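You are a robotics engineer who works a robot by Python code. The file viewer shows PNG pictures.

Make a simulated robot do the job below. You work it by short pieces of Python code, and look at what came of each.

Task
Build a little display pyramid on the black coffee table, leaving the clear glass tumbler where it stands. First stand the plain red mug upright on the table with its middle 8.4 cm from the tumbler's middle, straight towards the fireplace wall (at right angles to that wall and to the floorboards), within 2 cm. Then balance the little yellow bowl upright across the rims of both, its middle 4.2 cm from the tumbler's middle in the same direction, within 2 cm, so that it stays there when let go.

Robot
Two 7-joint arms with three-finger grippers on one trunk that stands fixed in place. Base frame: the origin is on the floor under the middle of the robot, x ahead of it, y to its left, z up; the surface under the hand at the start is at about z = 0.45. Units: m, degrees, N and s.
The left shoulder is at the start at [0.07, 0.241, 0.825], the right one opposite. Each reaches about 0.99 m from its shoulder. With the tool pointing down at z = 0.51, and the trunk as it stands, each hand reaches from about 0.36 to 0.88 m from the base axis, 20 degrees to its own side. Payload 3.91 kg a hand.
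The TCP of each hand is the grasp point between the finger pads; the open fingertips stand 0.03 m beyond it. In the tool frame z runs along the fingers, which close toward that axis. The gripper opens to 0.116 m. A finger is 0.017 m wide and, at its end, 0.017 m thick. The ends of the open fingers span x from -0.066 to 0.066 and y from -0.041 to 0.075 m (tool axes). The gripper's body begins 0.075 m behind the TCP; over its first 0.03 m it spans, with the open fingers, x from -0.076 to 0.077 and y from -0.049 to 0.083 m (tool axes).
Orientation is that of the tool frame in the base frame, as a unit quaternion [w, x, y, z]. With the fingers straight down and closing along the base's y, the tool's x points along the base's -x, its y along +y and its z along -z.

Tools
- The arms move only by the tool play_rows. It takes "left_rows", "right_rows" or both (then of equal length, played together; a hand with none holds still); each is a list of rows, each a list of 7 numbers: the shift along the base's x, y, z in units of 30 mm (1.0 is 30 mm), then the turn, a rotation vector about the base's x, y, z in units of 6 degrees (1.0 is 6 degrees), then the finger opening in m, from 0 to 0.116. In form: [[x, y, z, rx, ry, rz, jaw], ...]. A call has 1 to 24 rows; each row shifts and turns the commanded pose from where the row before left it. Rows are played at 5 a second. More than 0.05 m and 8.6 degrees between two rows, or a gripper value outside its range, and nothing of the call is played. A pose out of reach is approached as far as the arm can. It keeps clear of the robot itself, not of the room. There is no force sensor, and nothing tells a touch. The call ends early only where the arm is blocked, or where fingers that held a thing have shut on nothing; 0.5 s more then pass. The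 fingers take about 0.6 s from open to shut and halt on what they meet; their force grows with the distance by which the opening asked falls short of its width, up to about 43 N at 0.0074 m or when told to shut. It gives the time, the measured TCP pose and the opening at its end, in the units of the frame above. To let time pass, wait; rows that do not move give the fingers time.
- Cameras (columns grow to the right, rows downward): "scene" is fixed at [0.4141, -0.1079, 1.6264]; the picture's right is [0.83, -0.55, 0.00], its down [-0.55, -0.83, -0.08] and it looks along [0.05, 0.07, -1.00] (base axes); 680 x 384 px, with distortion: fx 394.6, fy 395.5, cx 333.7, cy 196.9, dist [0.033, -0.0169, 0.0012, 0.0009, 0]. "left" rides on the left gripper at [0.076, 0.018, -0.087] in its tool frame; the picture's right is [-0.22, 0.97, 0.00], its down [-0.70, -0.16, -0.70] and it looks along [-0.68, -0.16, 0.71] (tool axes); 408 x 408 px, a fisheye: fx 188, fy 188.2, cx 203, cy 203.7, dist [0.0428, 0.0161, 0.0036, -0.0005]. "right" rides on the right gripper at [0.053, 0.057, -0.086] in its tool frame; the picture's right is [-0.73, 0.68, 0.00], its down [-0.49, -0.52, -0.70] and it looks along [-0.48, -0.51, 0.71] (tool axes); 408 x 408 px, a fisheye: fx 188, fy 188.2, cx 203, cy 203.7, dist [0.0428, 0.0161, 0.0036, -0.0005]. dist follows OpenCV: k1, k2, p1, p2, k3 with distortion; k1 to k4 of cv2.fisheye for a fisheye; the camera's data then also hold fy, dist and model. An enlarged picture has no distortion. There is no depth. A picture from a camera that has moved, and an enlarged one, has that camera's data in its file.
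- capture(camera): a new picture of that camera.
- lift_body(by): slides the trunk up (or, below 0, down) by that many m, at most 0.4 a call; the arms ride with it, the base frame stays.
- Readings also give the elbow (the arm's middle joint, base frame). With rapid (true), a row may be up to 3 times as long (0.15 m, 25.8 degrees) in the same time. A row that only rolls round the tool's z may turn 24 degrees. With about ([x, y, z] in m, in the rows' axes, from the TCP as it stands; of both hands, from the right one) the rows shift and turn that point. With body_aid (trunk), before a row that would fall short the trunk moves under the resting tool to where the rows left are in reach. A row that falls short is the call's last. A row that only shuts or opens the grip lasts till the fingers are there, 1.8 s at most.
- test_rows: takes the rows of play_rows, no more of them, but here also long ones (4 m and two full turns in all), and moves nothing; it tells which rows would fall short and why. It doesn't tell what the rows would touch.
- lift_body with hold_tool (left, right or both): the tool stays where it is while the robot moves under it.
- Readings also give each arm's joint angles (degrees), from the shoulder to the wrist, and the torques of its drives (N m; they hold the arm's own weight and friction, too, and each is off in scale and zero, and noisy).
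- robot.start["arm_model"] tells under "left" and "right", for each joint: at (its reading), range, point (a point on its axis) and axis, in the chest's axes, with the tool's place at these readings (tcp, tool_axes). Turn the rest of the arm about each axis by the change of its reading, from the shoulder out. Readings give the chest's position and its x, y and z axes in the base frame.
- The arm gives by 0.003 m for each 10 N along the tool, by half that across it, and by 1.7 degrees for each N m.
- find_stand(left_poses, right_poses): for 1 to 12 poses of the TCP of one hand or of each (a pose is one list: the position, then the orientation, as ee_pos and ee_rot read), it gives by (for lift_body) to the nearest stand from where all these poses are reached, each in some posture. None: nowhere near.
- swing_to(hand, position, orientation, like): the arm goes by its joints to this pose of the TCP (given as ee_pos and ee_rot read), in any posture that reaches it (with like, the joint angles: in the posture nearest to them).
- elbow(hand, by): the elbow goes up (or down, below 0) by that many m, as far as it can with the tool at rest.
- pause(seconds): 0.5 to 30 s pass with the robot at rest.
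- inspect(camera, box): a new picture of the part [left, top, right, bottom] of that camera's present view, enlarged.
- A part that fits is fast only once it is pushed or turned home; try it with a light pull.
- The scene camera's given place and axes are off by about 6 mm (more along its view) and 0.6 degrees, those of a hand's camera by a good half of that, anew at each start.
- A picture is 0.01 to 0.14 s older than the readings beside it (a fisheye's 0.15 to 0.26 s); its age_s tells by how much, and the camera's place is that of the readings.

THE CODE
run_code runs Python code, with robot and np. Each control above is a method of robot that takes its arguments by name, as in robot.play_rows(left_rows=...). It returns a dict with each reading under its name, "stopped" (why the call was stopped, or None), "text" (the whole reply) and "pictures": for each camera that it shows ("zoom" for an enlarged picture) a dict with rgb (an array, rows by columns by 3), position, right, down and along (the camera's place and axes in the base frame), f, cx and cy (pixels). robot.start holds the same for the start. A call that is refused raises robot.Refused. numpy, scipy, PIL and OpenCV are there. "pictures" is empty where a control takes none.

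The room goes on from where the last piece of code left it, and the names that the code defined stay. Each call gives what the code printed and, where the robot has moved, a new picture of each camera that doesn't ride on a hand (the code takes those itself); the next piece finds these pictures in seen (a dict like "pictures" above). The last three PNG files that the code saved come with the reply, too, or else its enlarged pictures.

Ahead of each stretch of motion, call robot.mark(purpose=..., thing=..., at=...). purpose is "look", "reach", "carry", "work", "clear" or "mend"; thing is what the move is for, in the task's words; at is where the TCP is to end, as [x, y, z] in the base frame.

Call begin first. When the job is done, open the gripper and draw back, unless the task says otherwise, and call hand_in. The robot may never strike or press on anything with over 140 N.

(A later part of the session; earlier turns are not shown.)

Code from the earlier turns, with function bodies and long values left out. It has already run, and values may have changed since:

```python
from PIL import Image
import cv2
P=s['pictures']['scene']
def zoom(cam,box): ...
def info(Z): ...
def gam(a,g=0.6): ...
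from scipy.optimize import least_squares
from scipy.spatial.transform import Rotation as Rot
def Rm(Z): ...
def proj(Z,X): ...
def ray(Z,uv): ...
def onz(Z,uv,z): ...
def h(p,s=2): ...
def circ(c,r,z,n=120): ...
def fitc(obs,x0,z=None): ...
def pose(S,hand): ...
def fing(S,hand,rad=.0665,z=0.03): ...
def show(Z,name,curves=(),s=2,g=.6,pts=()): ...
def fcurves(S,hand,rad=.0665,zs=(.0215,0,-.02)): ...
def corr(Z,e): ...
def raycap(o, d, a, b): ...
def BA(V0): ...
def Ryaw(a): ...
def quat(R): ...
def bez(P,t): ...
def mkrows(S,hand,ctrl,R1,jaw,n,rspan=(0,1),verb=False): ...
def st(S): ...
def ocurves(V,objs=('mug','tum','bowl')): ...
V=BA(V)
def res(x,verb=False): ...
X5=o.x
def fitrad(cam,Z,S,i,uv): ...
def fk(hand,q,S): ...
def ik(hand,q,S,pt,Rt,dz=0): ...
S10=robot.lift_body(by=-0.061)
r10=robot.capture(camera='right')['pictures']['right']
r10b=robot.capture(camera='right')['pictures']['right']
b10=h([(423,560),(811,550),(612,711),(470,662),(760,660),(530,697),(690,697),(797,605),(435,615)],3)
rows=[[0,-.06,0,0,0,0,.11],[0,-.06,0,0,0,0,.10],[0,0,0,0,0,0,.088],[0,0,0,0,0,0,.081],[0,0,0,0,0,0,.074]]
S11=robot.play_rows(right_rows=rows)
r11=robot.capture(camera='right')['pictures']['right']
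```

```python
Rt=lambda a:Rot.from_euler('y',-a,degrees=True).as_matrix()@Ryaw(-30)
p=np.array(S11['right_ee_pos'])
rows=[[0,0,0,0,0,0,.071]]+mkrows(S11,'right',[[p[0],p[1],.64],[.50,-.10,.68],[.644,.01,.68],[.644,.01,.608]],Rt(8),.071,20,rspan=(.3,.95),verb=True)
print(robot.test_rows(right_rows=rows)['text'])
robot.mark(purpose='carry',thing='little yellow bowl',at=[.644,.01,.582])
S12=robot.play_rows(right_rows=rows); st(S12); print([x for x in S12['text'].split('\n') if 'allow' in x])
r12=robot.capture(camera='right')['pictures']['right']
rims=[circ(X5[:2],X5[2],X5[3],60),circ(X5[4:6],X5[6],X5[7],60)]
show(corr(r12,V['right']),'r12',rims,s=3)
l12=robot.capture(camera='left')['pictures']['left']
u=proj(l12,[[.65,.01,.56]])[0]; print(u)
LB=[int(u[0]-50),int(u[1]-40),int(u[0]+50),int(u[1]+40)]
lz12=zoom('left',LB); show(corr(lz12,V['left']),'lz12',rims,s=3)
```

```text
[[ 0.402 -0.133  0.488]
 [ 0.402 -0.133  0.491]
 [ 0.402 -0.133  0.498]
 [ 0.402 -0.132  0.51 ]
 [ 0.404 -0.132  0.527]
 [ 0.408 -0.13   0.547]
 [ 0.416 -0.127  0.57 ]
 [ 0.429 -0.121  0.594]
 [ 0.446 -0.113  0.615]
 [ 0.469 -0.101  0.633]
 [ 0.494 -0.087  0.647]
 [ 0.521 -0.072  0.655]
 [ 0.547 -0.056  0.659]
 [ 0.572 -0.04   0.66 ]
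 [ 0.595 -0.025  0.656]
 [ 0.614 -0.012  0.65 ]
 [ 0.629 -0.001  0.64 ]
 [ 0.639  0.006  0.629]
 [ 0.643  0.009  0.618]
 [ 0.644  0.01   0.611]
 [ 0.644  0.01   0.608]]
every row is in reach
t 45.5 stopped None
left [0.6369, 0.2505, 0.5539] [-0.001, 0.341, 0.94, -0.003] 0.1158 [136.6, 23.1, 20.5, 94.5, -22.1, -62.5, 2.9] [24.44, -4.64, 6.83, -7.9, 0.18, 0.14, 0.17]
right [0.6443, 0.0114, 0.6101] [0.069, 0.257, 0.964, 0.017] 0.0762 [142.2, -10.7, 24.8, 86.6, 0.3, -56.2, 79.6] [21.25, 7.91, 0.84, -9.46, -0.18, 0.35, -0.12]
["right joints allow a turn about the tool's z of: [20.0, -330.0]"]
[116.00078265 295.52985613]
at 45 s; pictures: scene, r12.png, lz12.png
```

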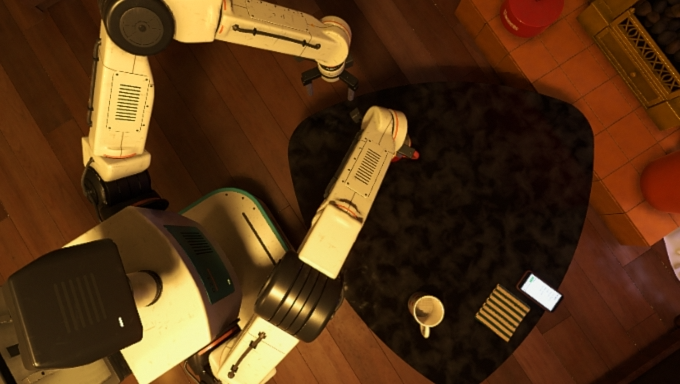

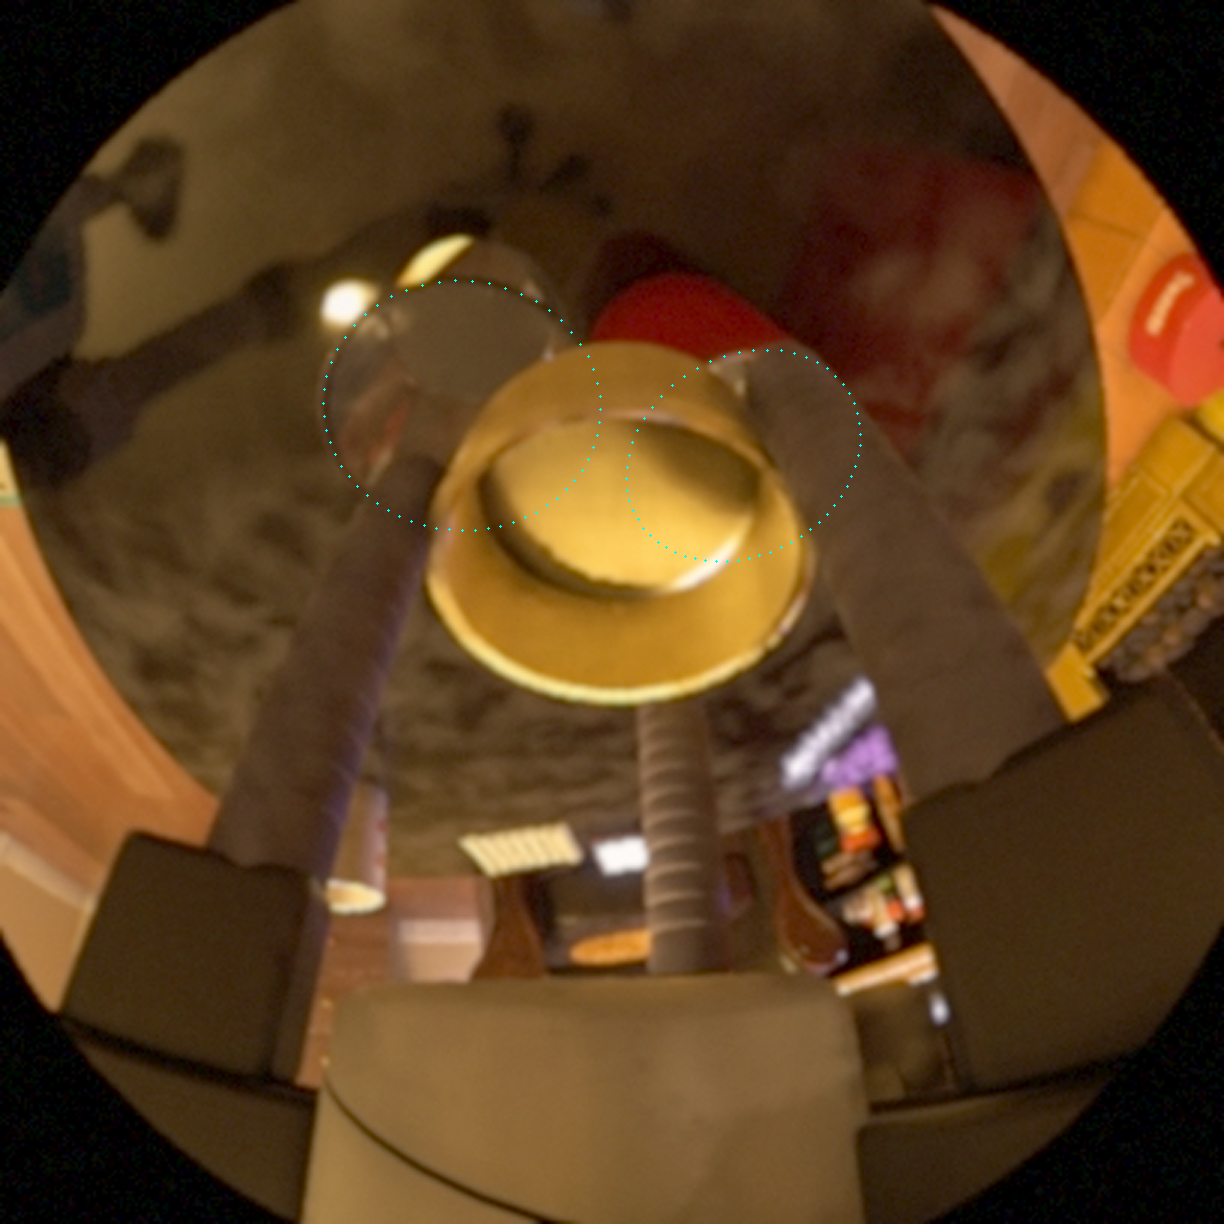

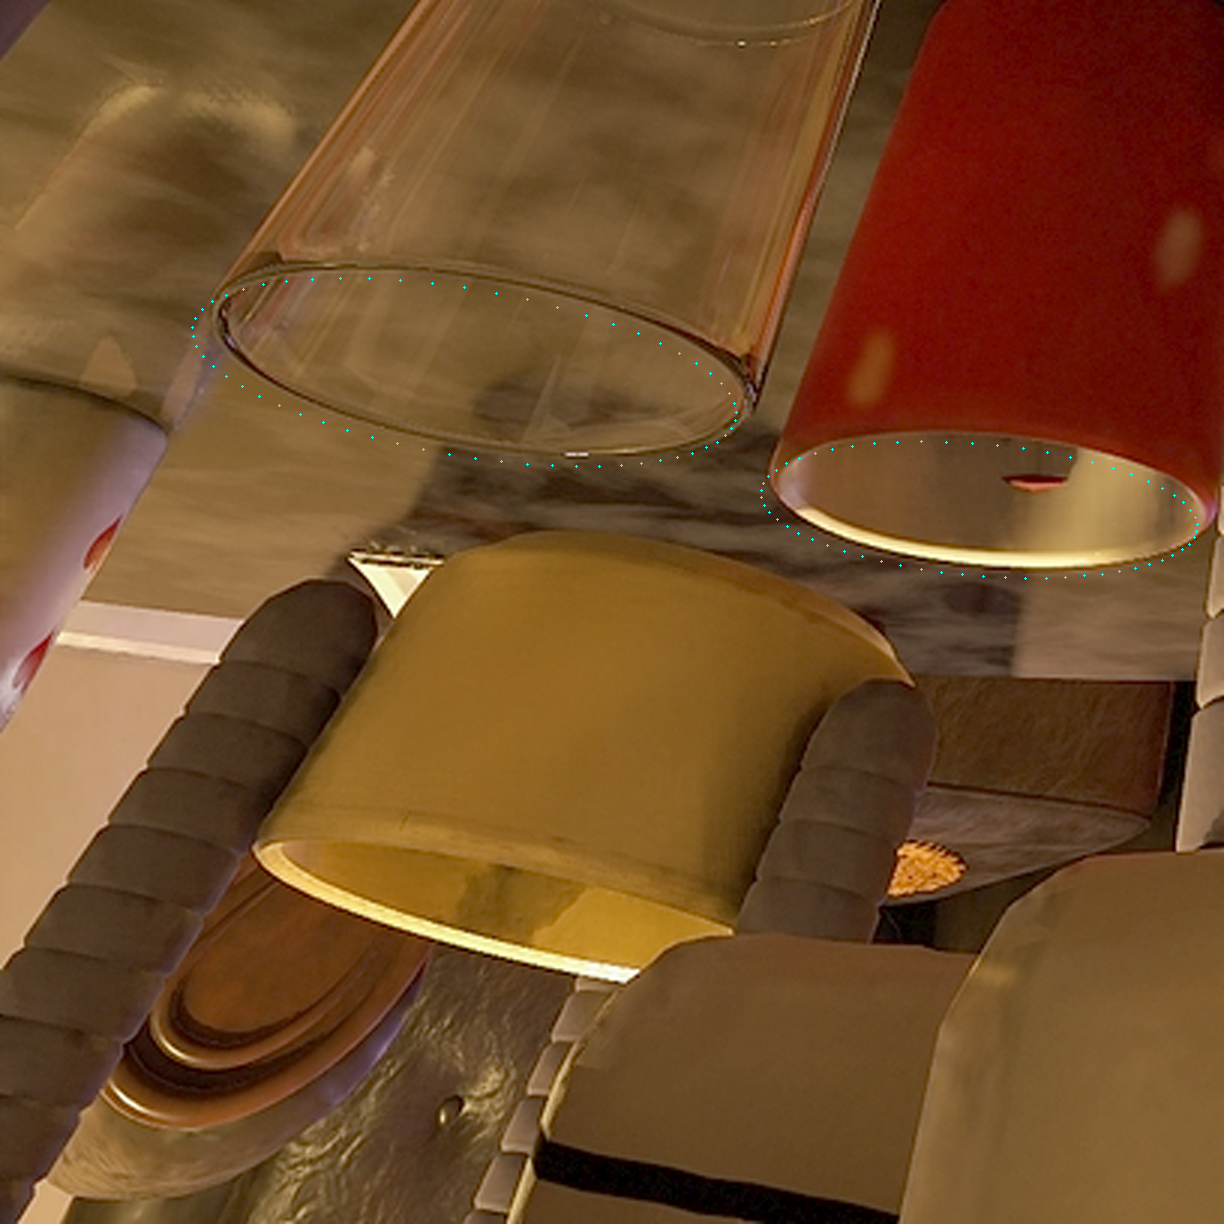

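```python
def reg(Z,cam,obs):
    Y0=corr(Z,V[cam])
    def res(e):
        Y=corr(Y0,e); R=[e/np.array([.001]*3+[.005]*3)]
        for c,uv in obs:
            Q=proj(Y,circ(c[:2],c[2],c[3],3000)); R.append(np.linalg.norm(Q[None]-uv[:,None],axis=2).min(1)/.5)
        return np.concatenate(R)
    o=least_squares(res,np.zeros(6),x_scale=.003); print(o.x.round(4),np.abs(o.fun[6:]).max()*.5); return corr(Y0,o.x),o.x
Y12,E12=reg(lz12,'left',[(X5[4:8],h([(220,315),(370,264),(500,279),(650,320),(752,395),(576,454),(400,425),(290,384),(690,443)],3)),
 (X5[:4],h([(778,478),(940,431),(1080,443),(1208,510),(1040,569),(900,552),(850,439),(1160,552)],3))])
def tcirc(S,r,z,n=60,off=(0,0,0)):
    p,R=pose(S,'right'); return p+np.array(off)+circ([0,0],r,z,n)@R.T
def upright(Y,name,curves=(),at=(.65,.01,.56),f=2400,W=1400,H=800,g=.55):
    a=np.array(at)-Y['position']; a/=np.linalg.norm(a); r_=np.cross(a,[0,0,1]); r_/=np.linalg.norm(r_); d=np.cross(a,r_)
    N=dict(position=Y['position'],right=r_,down=d,along=a,f=f,cx=W/2,cy=H/2)
    uu,vv=np.meshgrid(np.arange(W),np.arange(H)); D=ray(N,np.c_[uu.ravel(),vv.ravel()])
    m=proj(Y,Y['position']+D).astype(np.float32).reshape(H,W,2)
    N['rgb']=cv2.remap(Y['rgb'],m[...,0],m[...,1],cv2.INTER_CUBIC); show(N,name,curves,s=1,g=g); return N
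N12=upright(Y12,'u12',rims+[tcirc(S12,.0395,.002),tcirc(S12,.034,.036),tcirc(S12,.038,.033)])
```

```text
[-0.0001  0.0001 -0.0013 -0.0017 -0.0069 -0.0015] 0.978154727325572
at 45 s; pictures: u12.png
```

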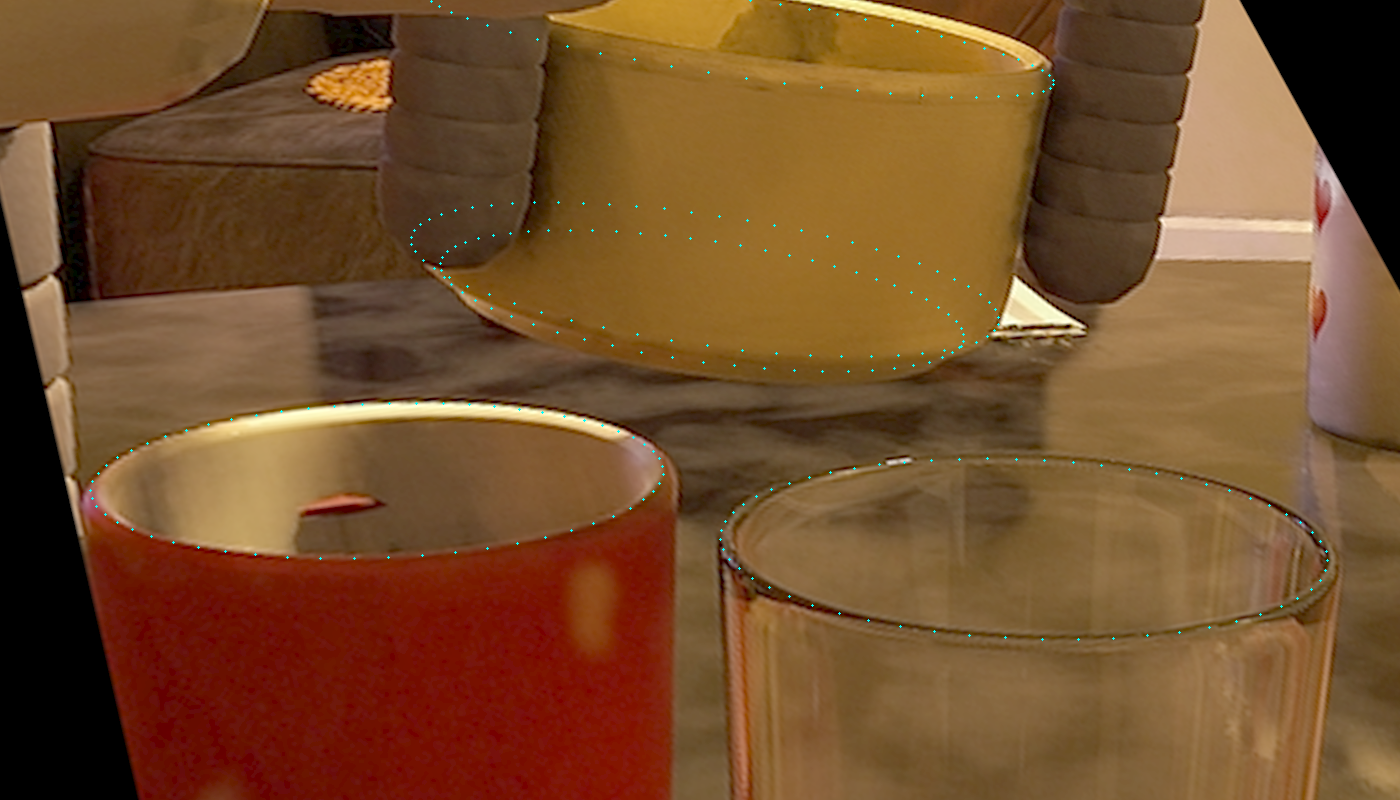

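```python
S13=robot.lift_body(by=-0.021); st(S13); print([x for x in S13['text'].split('\n') if 'allow' in x])
l13=robot.capture(camera='left')['pictures']['left']
u=proj(l13,[[.65,.01,.55]])[0]
LB=[int(u[0]-50),int(u[1]-40),int(u[0]+54),int(u[1]+40)]
lz13=zoom('left',LB); Y13=corr(corr(lz13,V['left']),E12)
N13=upright(Y13,'u13',rims+[tcirc(S13,.0395,.002),tcirc(S13,.033,.0372)],at=(.65,.01,.555))
```

```text
t 46.4 stopped None
left [0.6364, 0.2486, 0.5337] [0.0, 0.341, 0.94, -0.003] 0.1158 [136.6, 23.0, 20.6, 94.5, -22.0, -62.5, 2.9] [24.74, -5.02, 7.35, -8.46, 0.0, 0.3, 0.11]
right [0.6427, 0.011, 0.5883] [0.068, 0.257, 0.964, 0.017] 0.0762 [142.0, -10.2, 25.3, 86.5, -0.6, -56.5, 80.3] [21.5, 7.21, 1.04, -9.42, -0.26, 0.46, -0.08]
[]
at 46 s; pictures: scene, u13.png
```

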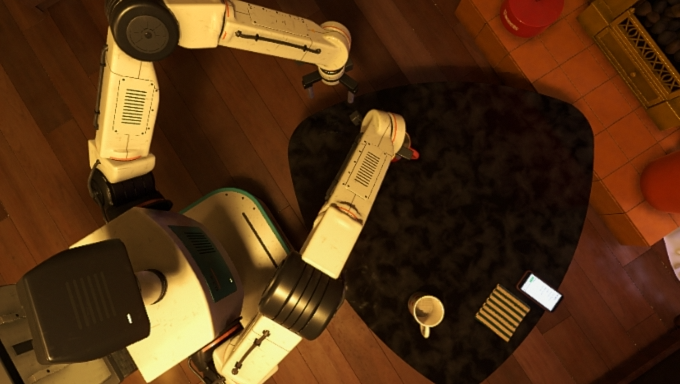

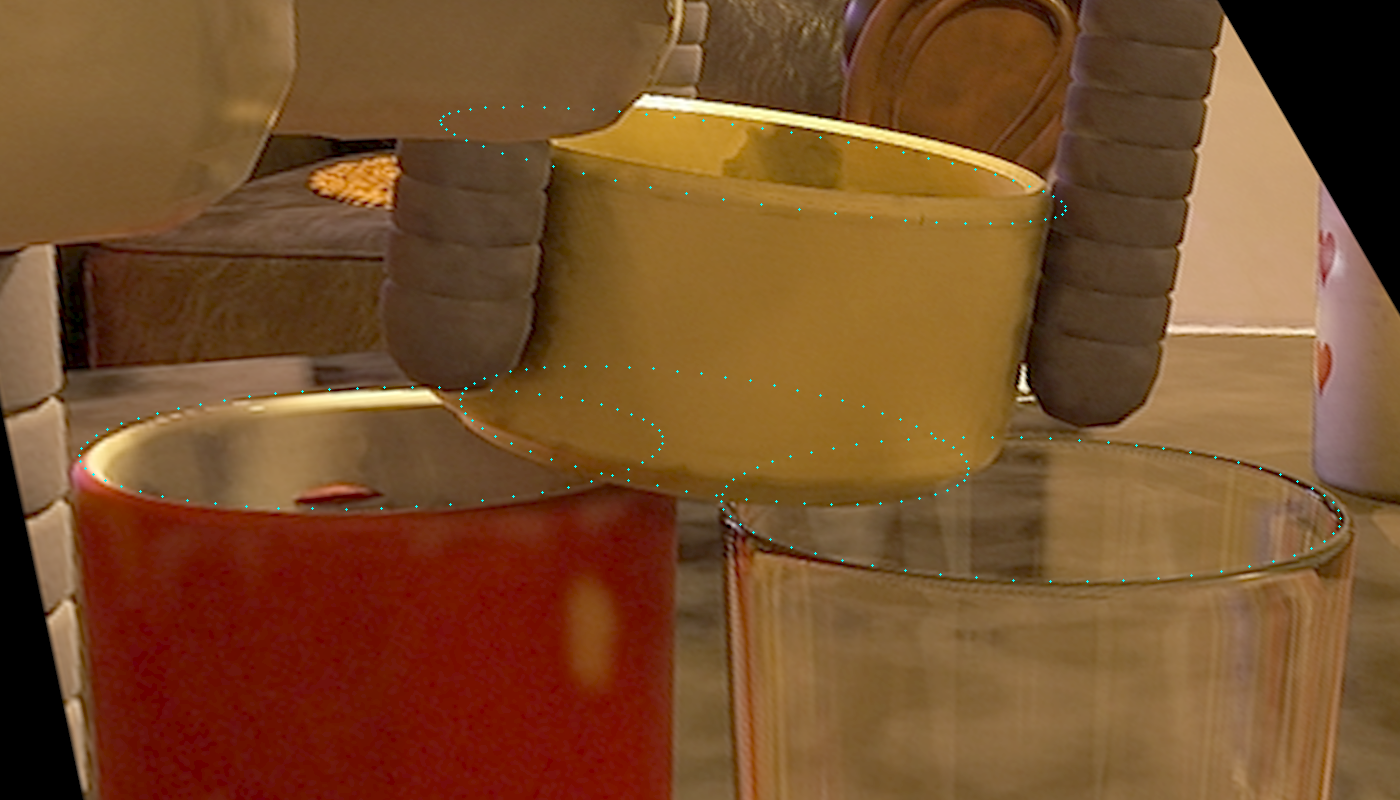

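```python
rows=[[0,0,-d/30,0,0,0,.071] for d in(1.3,1.8,1.4,.8)]
S14=robot.play_rows(right_rows=rows); st(S14)
lz14=zoom('left',LB); Y14=corr(corr(lz14,V['left']),E12)
N14=upright(Y14,'u14',[],at=(.65,.01,.555))
u=proj(l13,[[.65,.01,.545]])[0]; LC=[int(u[0]-20),int(u[1]-18),int(u[0]+22),int(u[1]+18)]
lc14=zoom('left',LC); upright(corr(corr(lc14,V['left']),E12),'c14',[],at=(.647,.01,.545),f=6000)
r14=robot.capture(camera='right')['pictures']['right']; show(corr(r14,V['right']),'r14',rims,s=2)
```

```text
t 47.5 stopped None
left [0.6365, 0.2487, 0.5334] [-0.001, 0.341, 0.94, -0.003] 0.1158 [136.5, 23.0, 20.6, 94.4, -22.0, -62.5, 2.9] [24.79, -3.77, 6.79, -8.25, 0.2, 0.23, 0.11]
right [0.6424, 0.0113, 0.5836] [0.069, 0.257, 0.964, 0.019] 0.0762 [141.6, -10.4, 25.1, 86.7, -0.8, -55.7, 80.1] [21.08, 7.74, 1.35, -9.02, -0.13, 0.3, -0.09]
at 47 s; pictures: scene, u14.png, c14.png, r14.png
```

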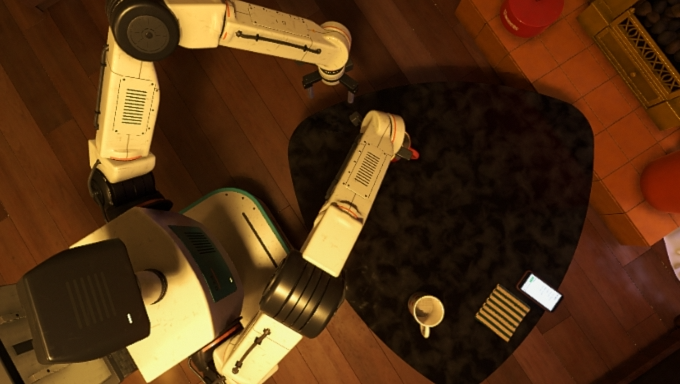

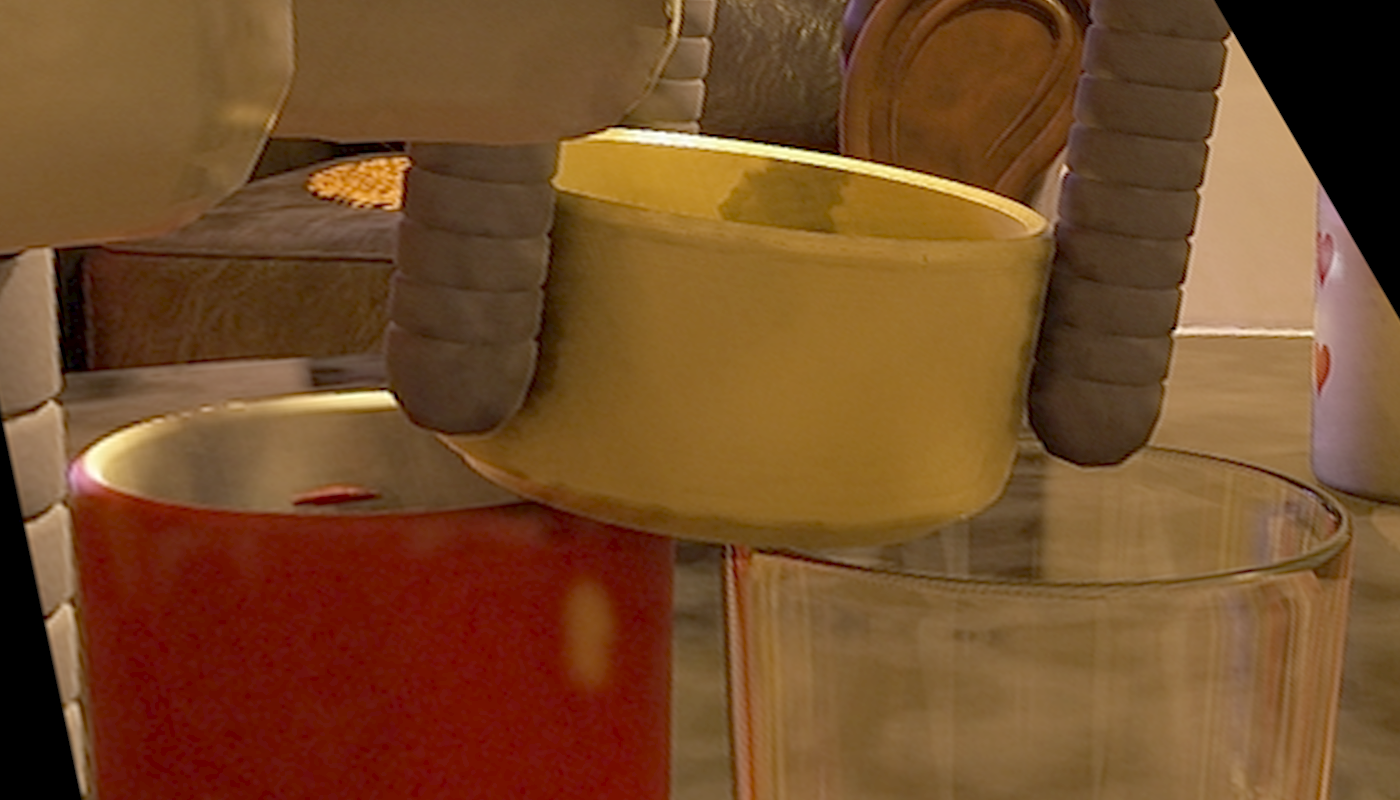

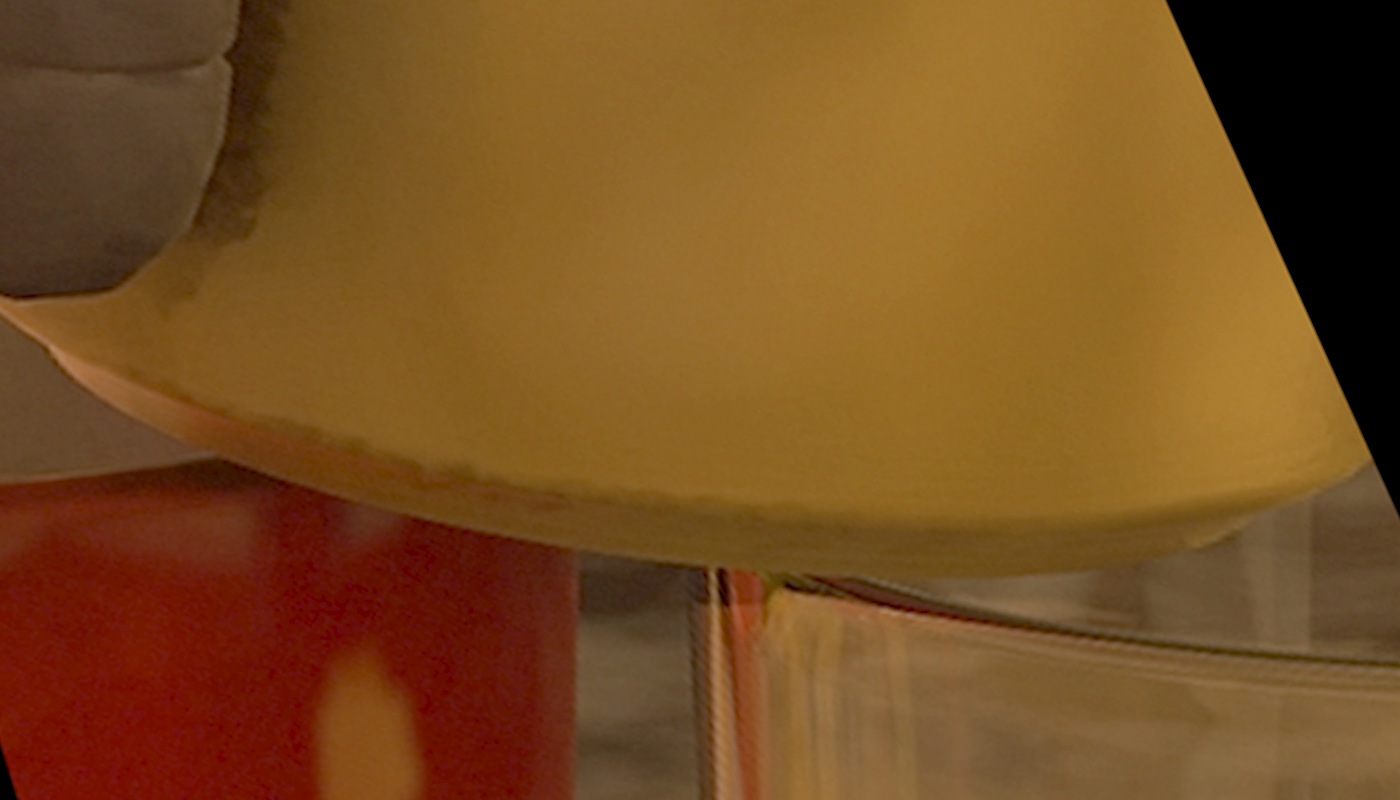

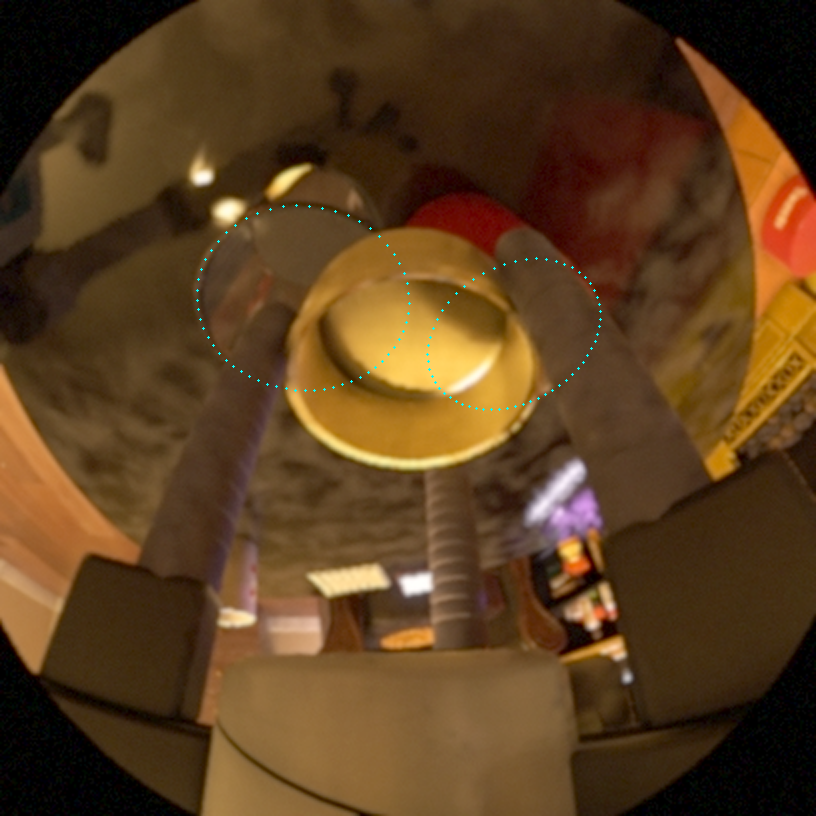

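```python
robot.mark(purpose='clear',thing='little yellow bowl',at=[.58,-.18,.70])
S15=robot.play_rows(right_rows=[[0,0,0,0,0,0,.078],[0,0,0,0,0,0,.088],[0,0,0,0,0,0,.088]]); st(S15)
lz15=zoom('left',LB); upright(corr(corr(lz15,V['left']),E12),'u15',[],at=(.65,.01,.555))
lc15=zoom('left',LC); upright(corr(corr(lc15,V['left']),E12),'c15',[],at=(.647,.01,.545),f=6000)
r15=robot.capture(camera='right')['pictures']['right']; show(corr(r15,V['right']),'r15',rims,s=2)
```

```text
t 48.2 stopped None
left [0.6365, 0.2487, 0.5332] [-0.001, 0.341, 0.94, -0.003] 0.1158 [136.5, 23.0, 20.6, 94.4, -22.0, -62.5, 2.9] [24.86, -4.01, 6.28, -8.71, 0.19, 0.09, 0.16]
right [0.642, 0.0115, 0.5835] [0.068, 0.257, 0.964, 0.016] 0.0877 [141.6, -10.4, 25.2, 86.7, -0.7, -55.9, 80.1] [21.43, 6.82, 1.26, -8.63, -0.16, 0.35, -0.05]
at 48 s; pictures: scene, u15.png, c15.png, r15.png
```

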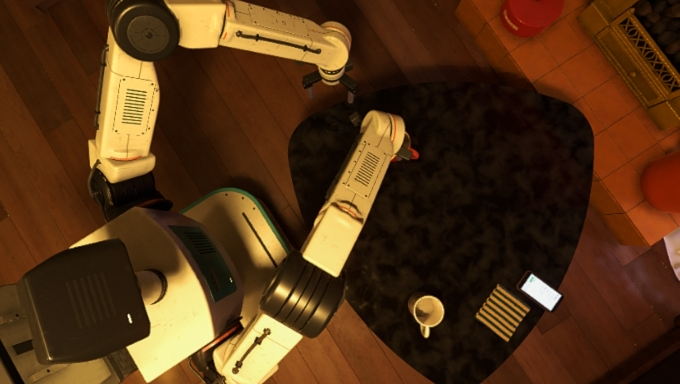

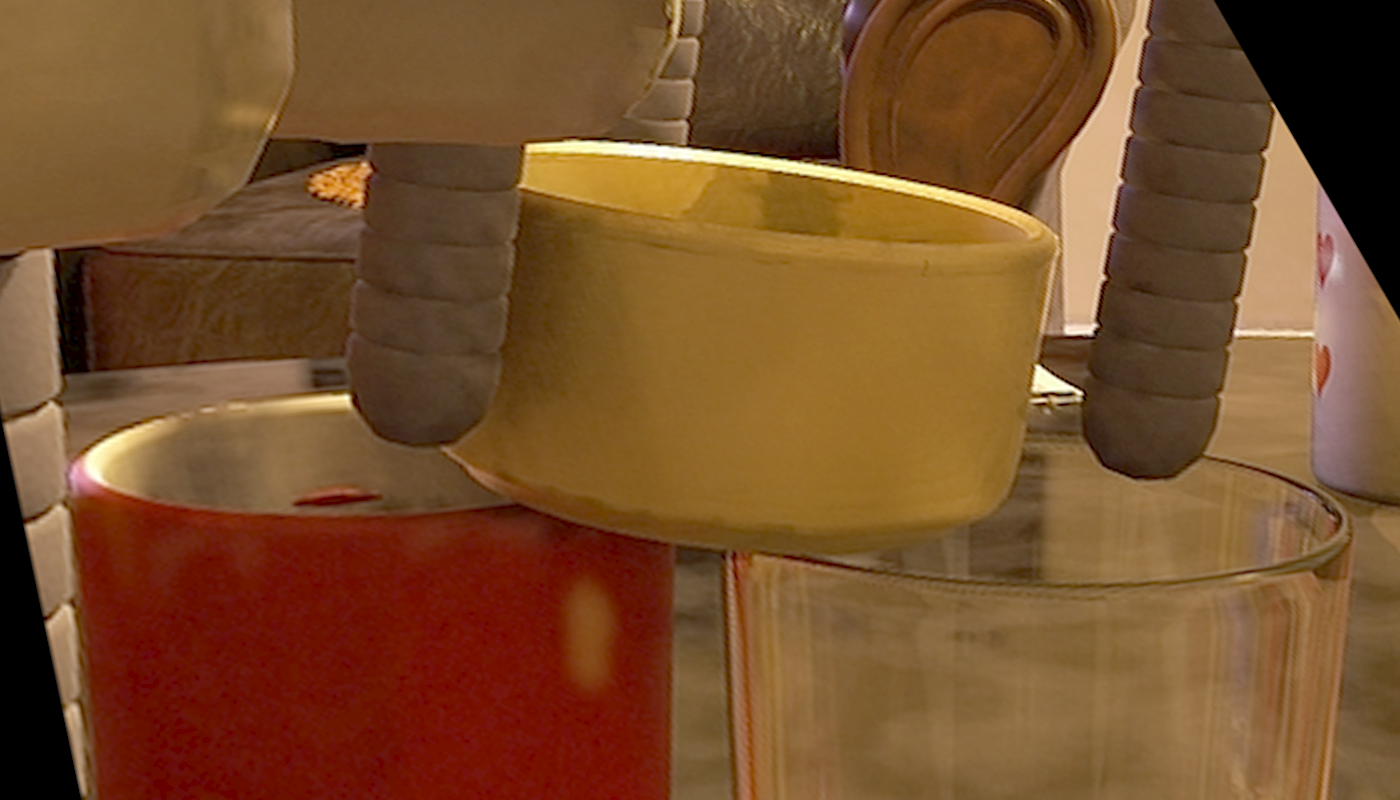

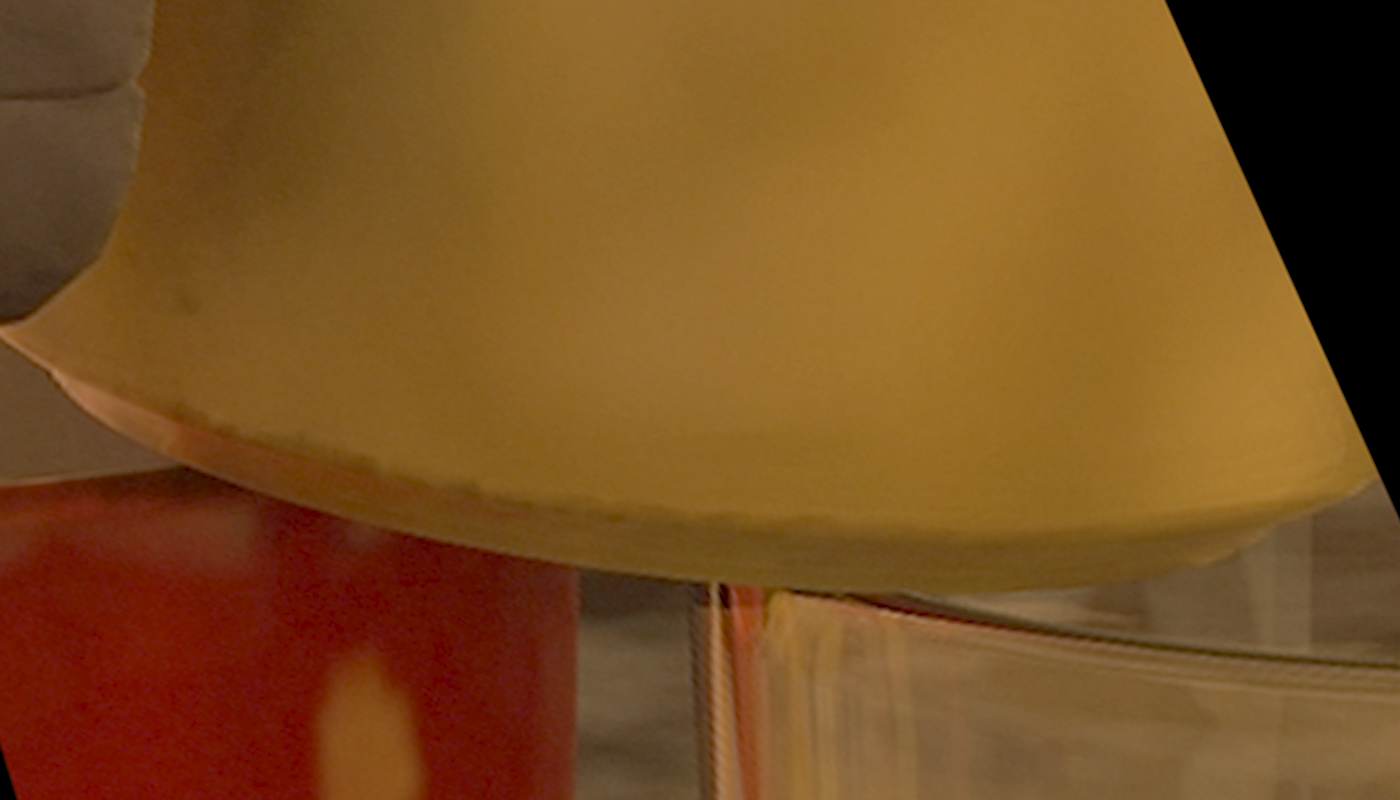

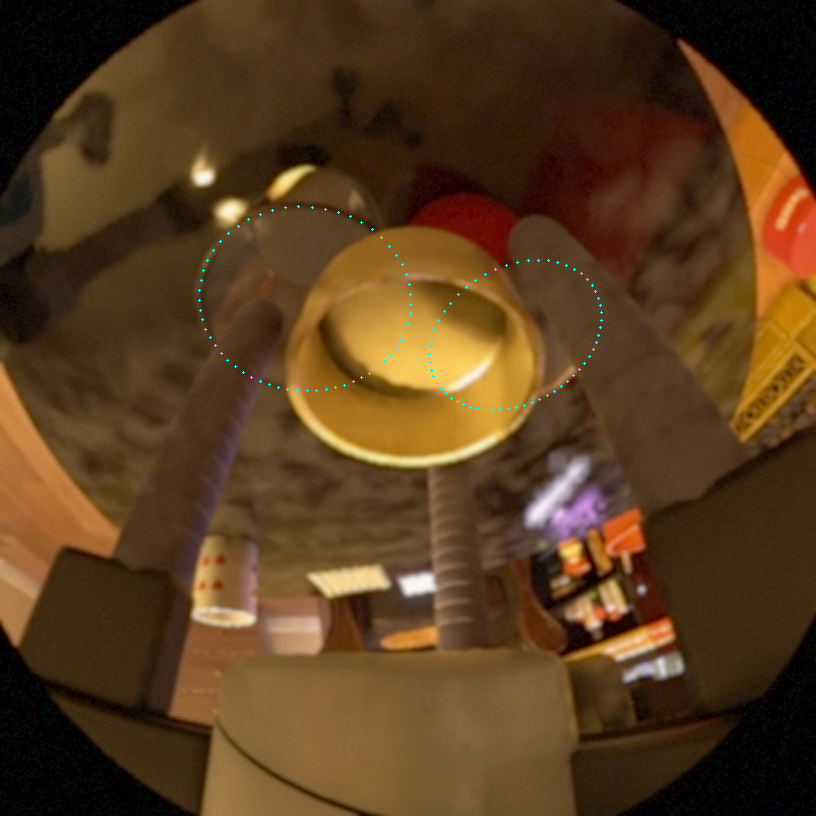

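```python
p,R=pose(S15,'right'); a=-R[:,2]
rows=[[0,0,0,0,0,0,.108]]+mkrows(S15,'right',[p+a*.07,p+a*.09,p+a*.11,p+a*.13,[.60,-.17,.70]],Ryaw(-30),[.108]*3+[.116]*17,20,rspan=(.4,1),verb=True)
S16=robot.play_rows(right_rows=rows); st(S16)
lz16=zoom('left',LB); upright(corr(corr(lz16,V['left']),E12),'u16',[],at=(.65,.01,.555))
s16=zoom('scene',[327,122,437,184]); show(s16,'s16',s=2)
```

```text
[[ 0.642  0.012  0.584]
 [ 0.642  0.012  0.585]
 [ 0.641  0.012  0.59 ]
 [ 0.64   0.012  0.599]
 [ 0.638  0.012  0.61 ]
 [ 0.636  0.012  0.625]
 [ 0.634  0.012  0.641]
 [ 0.631  0.011  0.66 ]
 [ 0.628  0.006  0.68 ]
 [ 0.624 -0.009  0.693]
 [ 0.62  -0.03   0.699]
 [ 0.616 -0.052  0.702]
 [ 0.613 -0.073  0.703]
 [ 0.61  -0.093  0.703]
 [ 0.608 -0.112  0.703]
 [ 0.605 -0.129  0.702]
 [ 0.604 -0.143  0.702]
 [ 0.602 -0.155  0.701]
 [ 0.601 -0.163  0.7  ]
 [ 0.6   -0.168  0.7  ]
 [ 0.6   -0.17   0.7  ]]
t 53.1 stopped None
left [0.6363, 0.2491, 0.5333] [-0.001, 0.341, 0.94, -0.003] 0.1158 [136.5, 23.1, 20.5, 94.4, -22.0, -62.5, 2.9] [25.5, -3.98, 6.45, -8.28, 0.2, 0.16, 0.22]
right [0.6015, -0.1712, 0.699] [0.0, 0.259, 0.966, 0.002] 0.1156 [155.1, 10.3, 18.9, 94.7, 3.2, -76.8, 73.0] [18.34, -0.51, 3.73, -9.27, 0.0, 0.17, -0.05]
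at 53 s; pictures: scene, u16.png, s16.png
```

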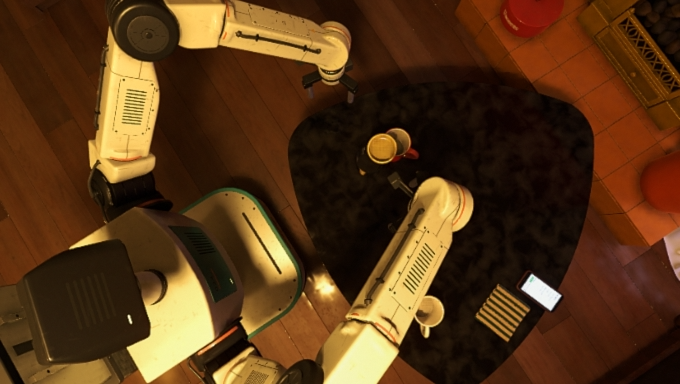

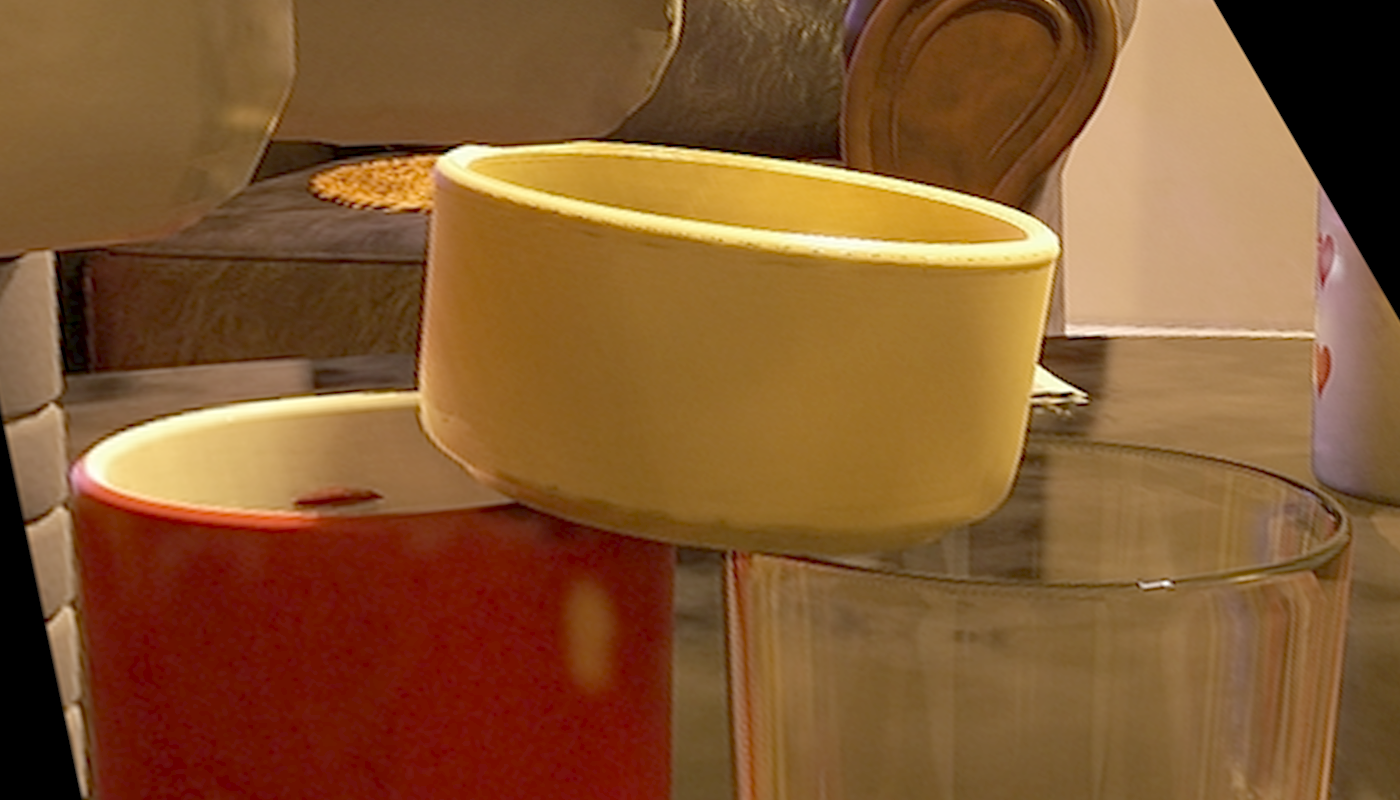

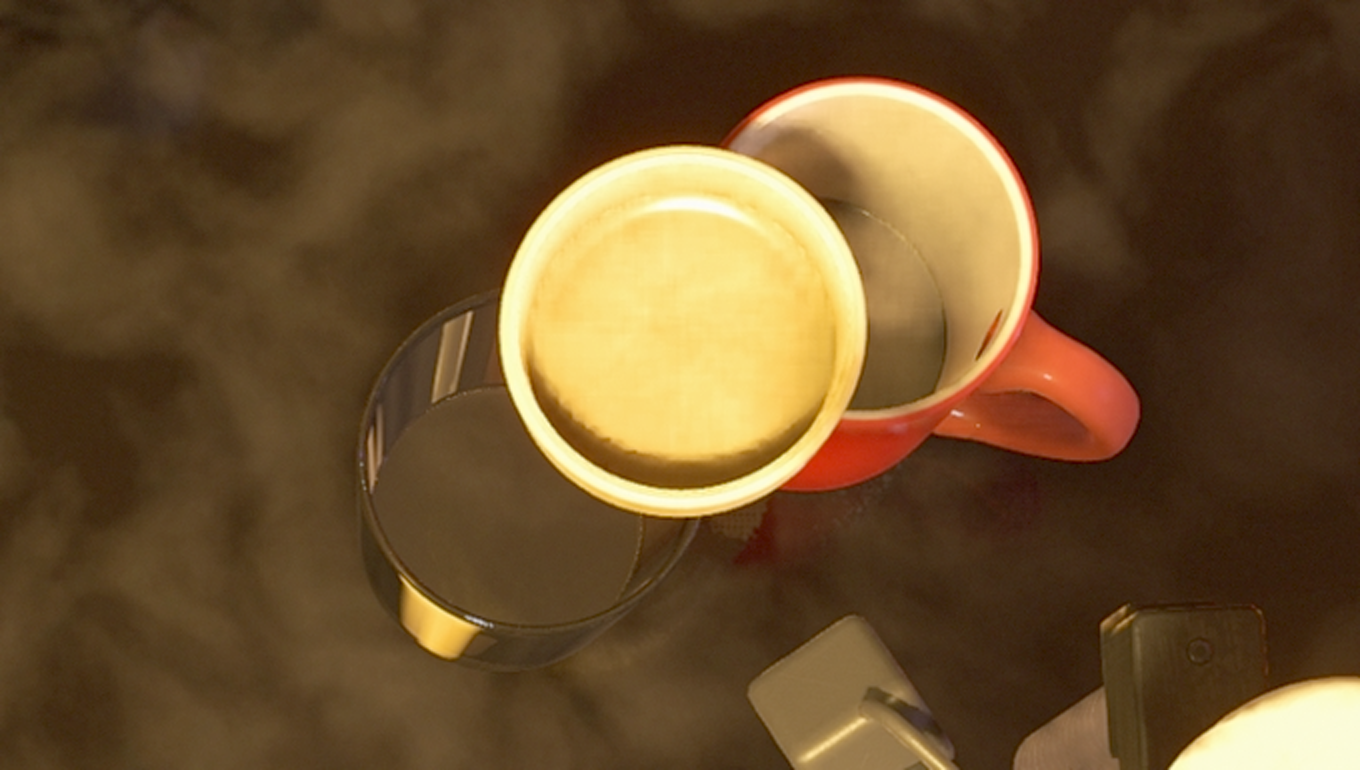

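```python
b16=h([(498,330),(868,332),(683,145),(683,519),(552,200),(814,200),(552,463),(814,463)])
c,_=fitc([(corr(s16,V['scene']),b16)],[.645,.01,.04],z=.581); print('bowl rim centre',c,'from tumbler',c[:2]-X5[4:6])
A=cv2.cvtColor(lz15['rgb'],cv2.COLOR_RGB2GRAY).astype(np.float32); B=cv2.cvtColor(lz16['rgb'],cv2.COLOR_RGB2GRAY).astype(np.float32)
lc16=zoom('left',LC); upright(corr(corr(lc16,V['left']),E12),'c16',[],at=(.647,.01,.545),f=6000)
Image.fromarray(np.vstack([P['rgb'],robot.capture(camera='scene')['pictures']['scene']['rgb']])).resize((1020,1152),Image.LANCZOS).save('cmp.png')
```

```text
bowl rim centre [0.6436 0.0123 0.0407] from tumbler [0.03580543 0.00180083]
at 53 s; pictures: c16.png, cmp.png
```

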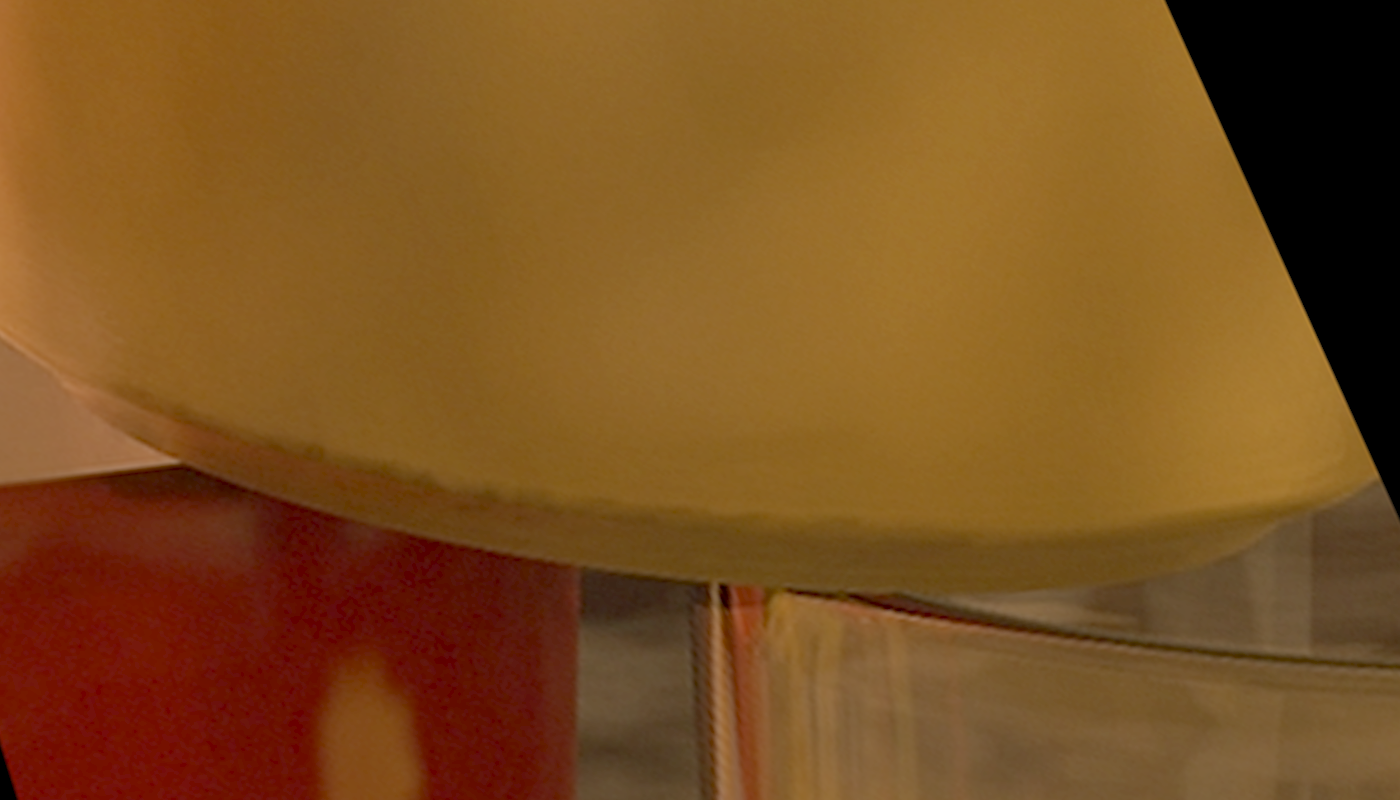

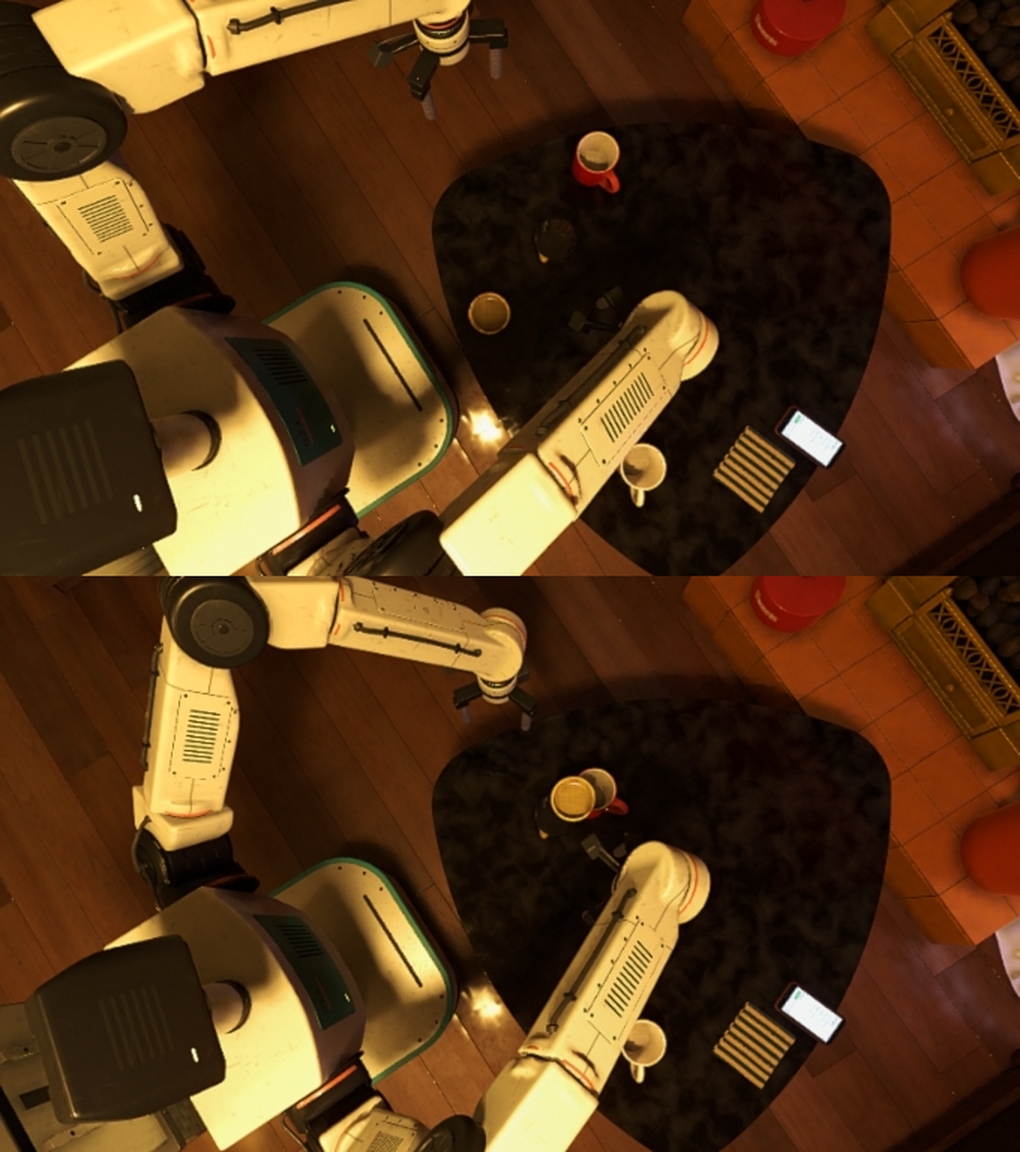

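Request:
hand_in()

```text
Handed in.
```

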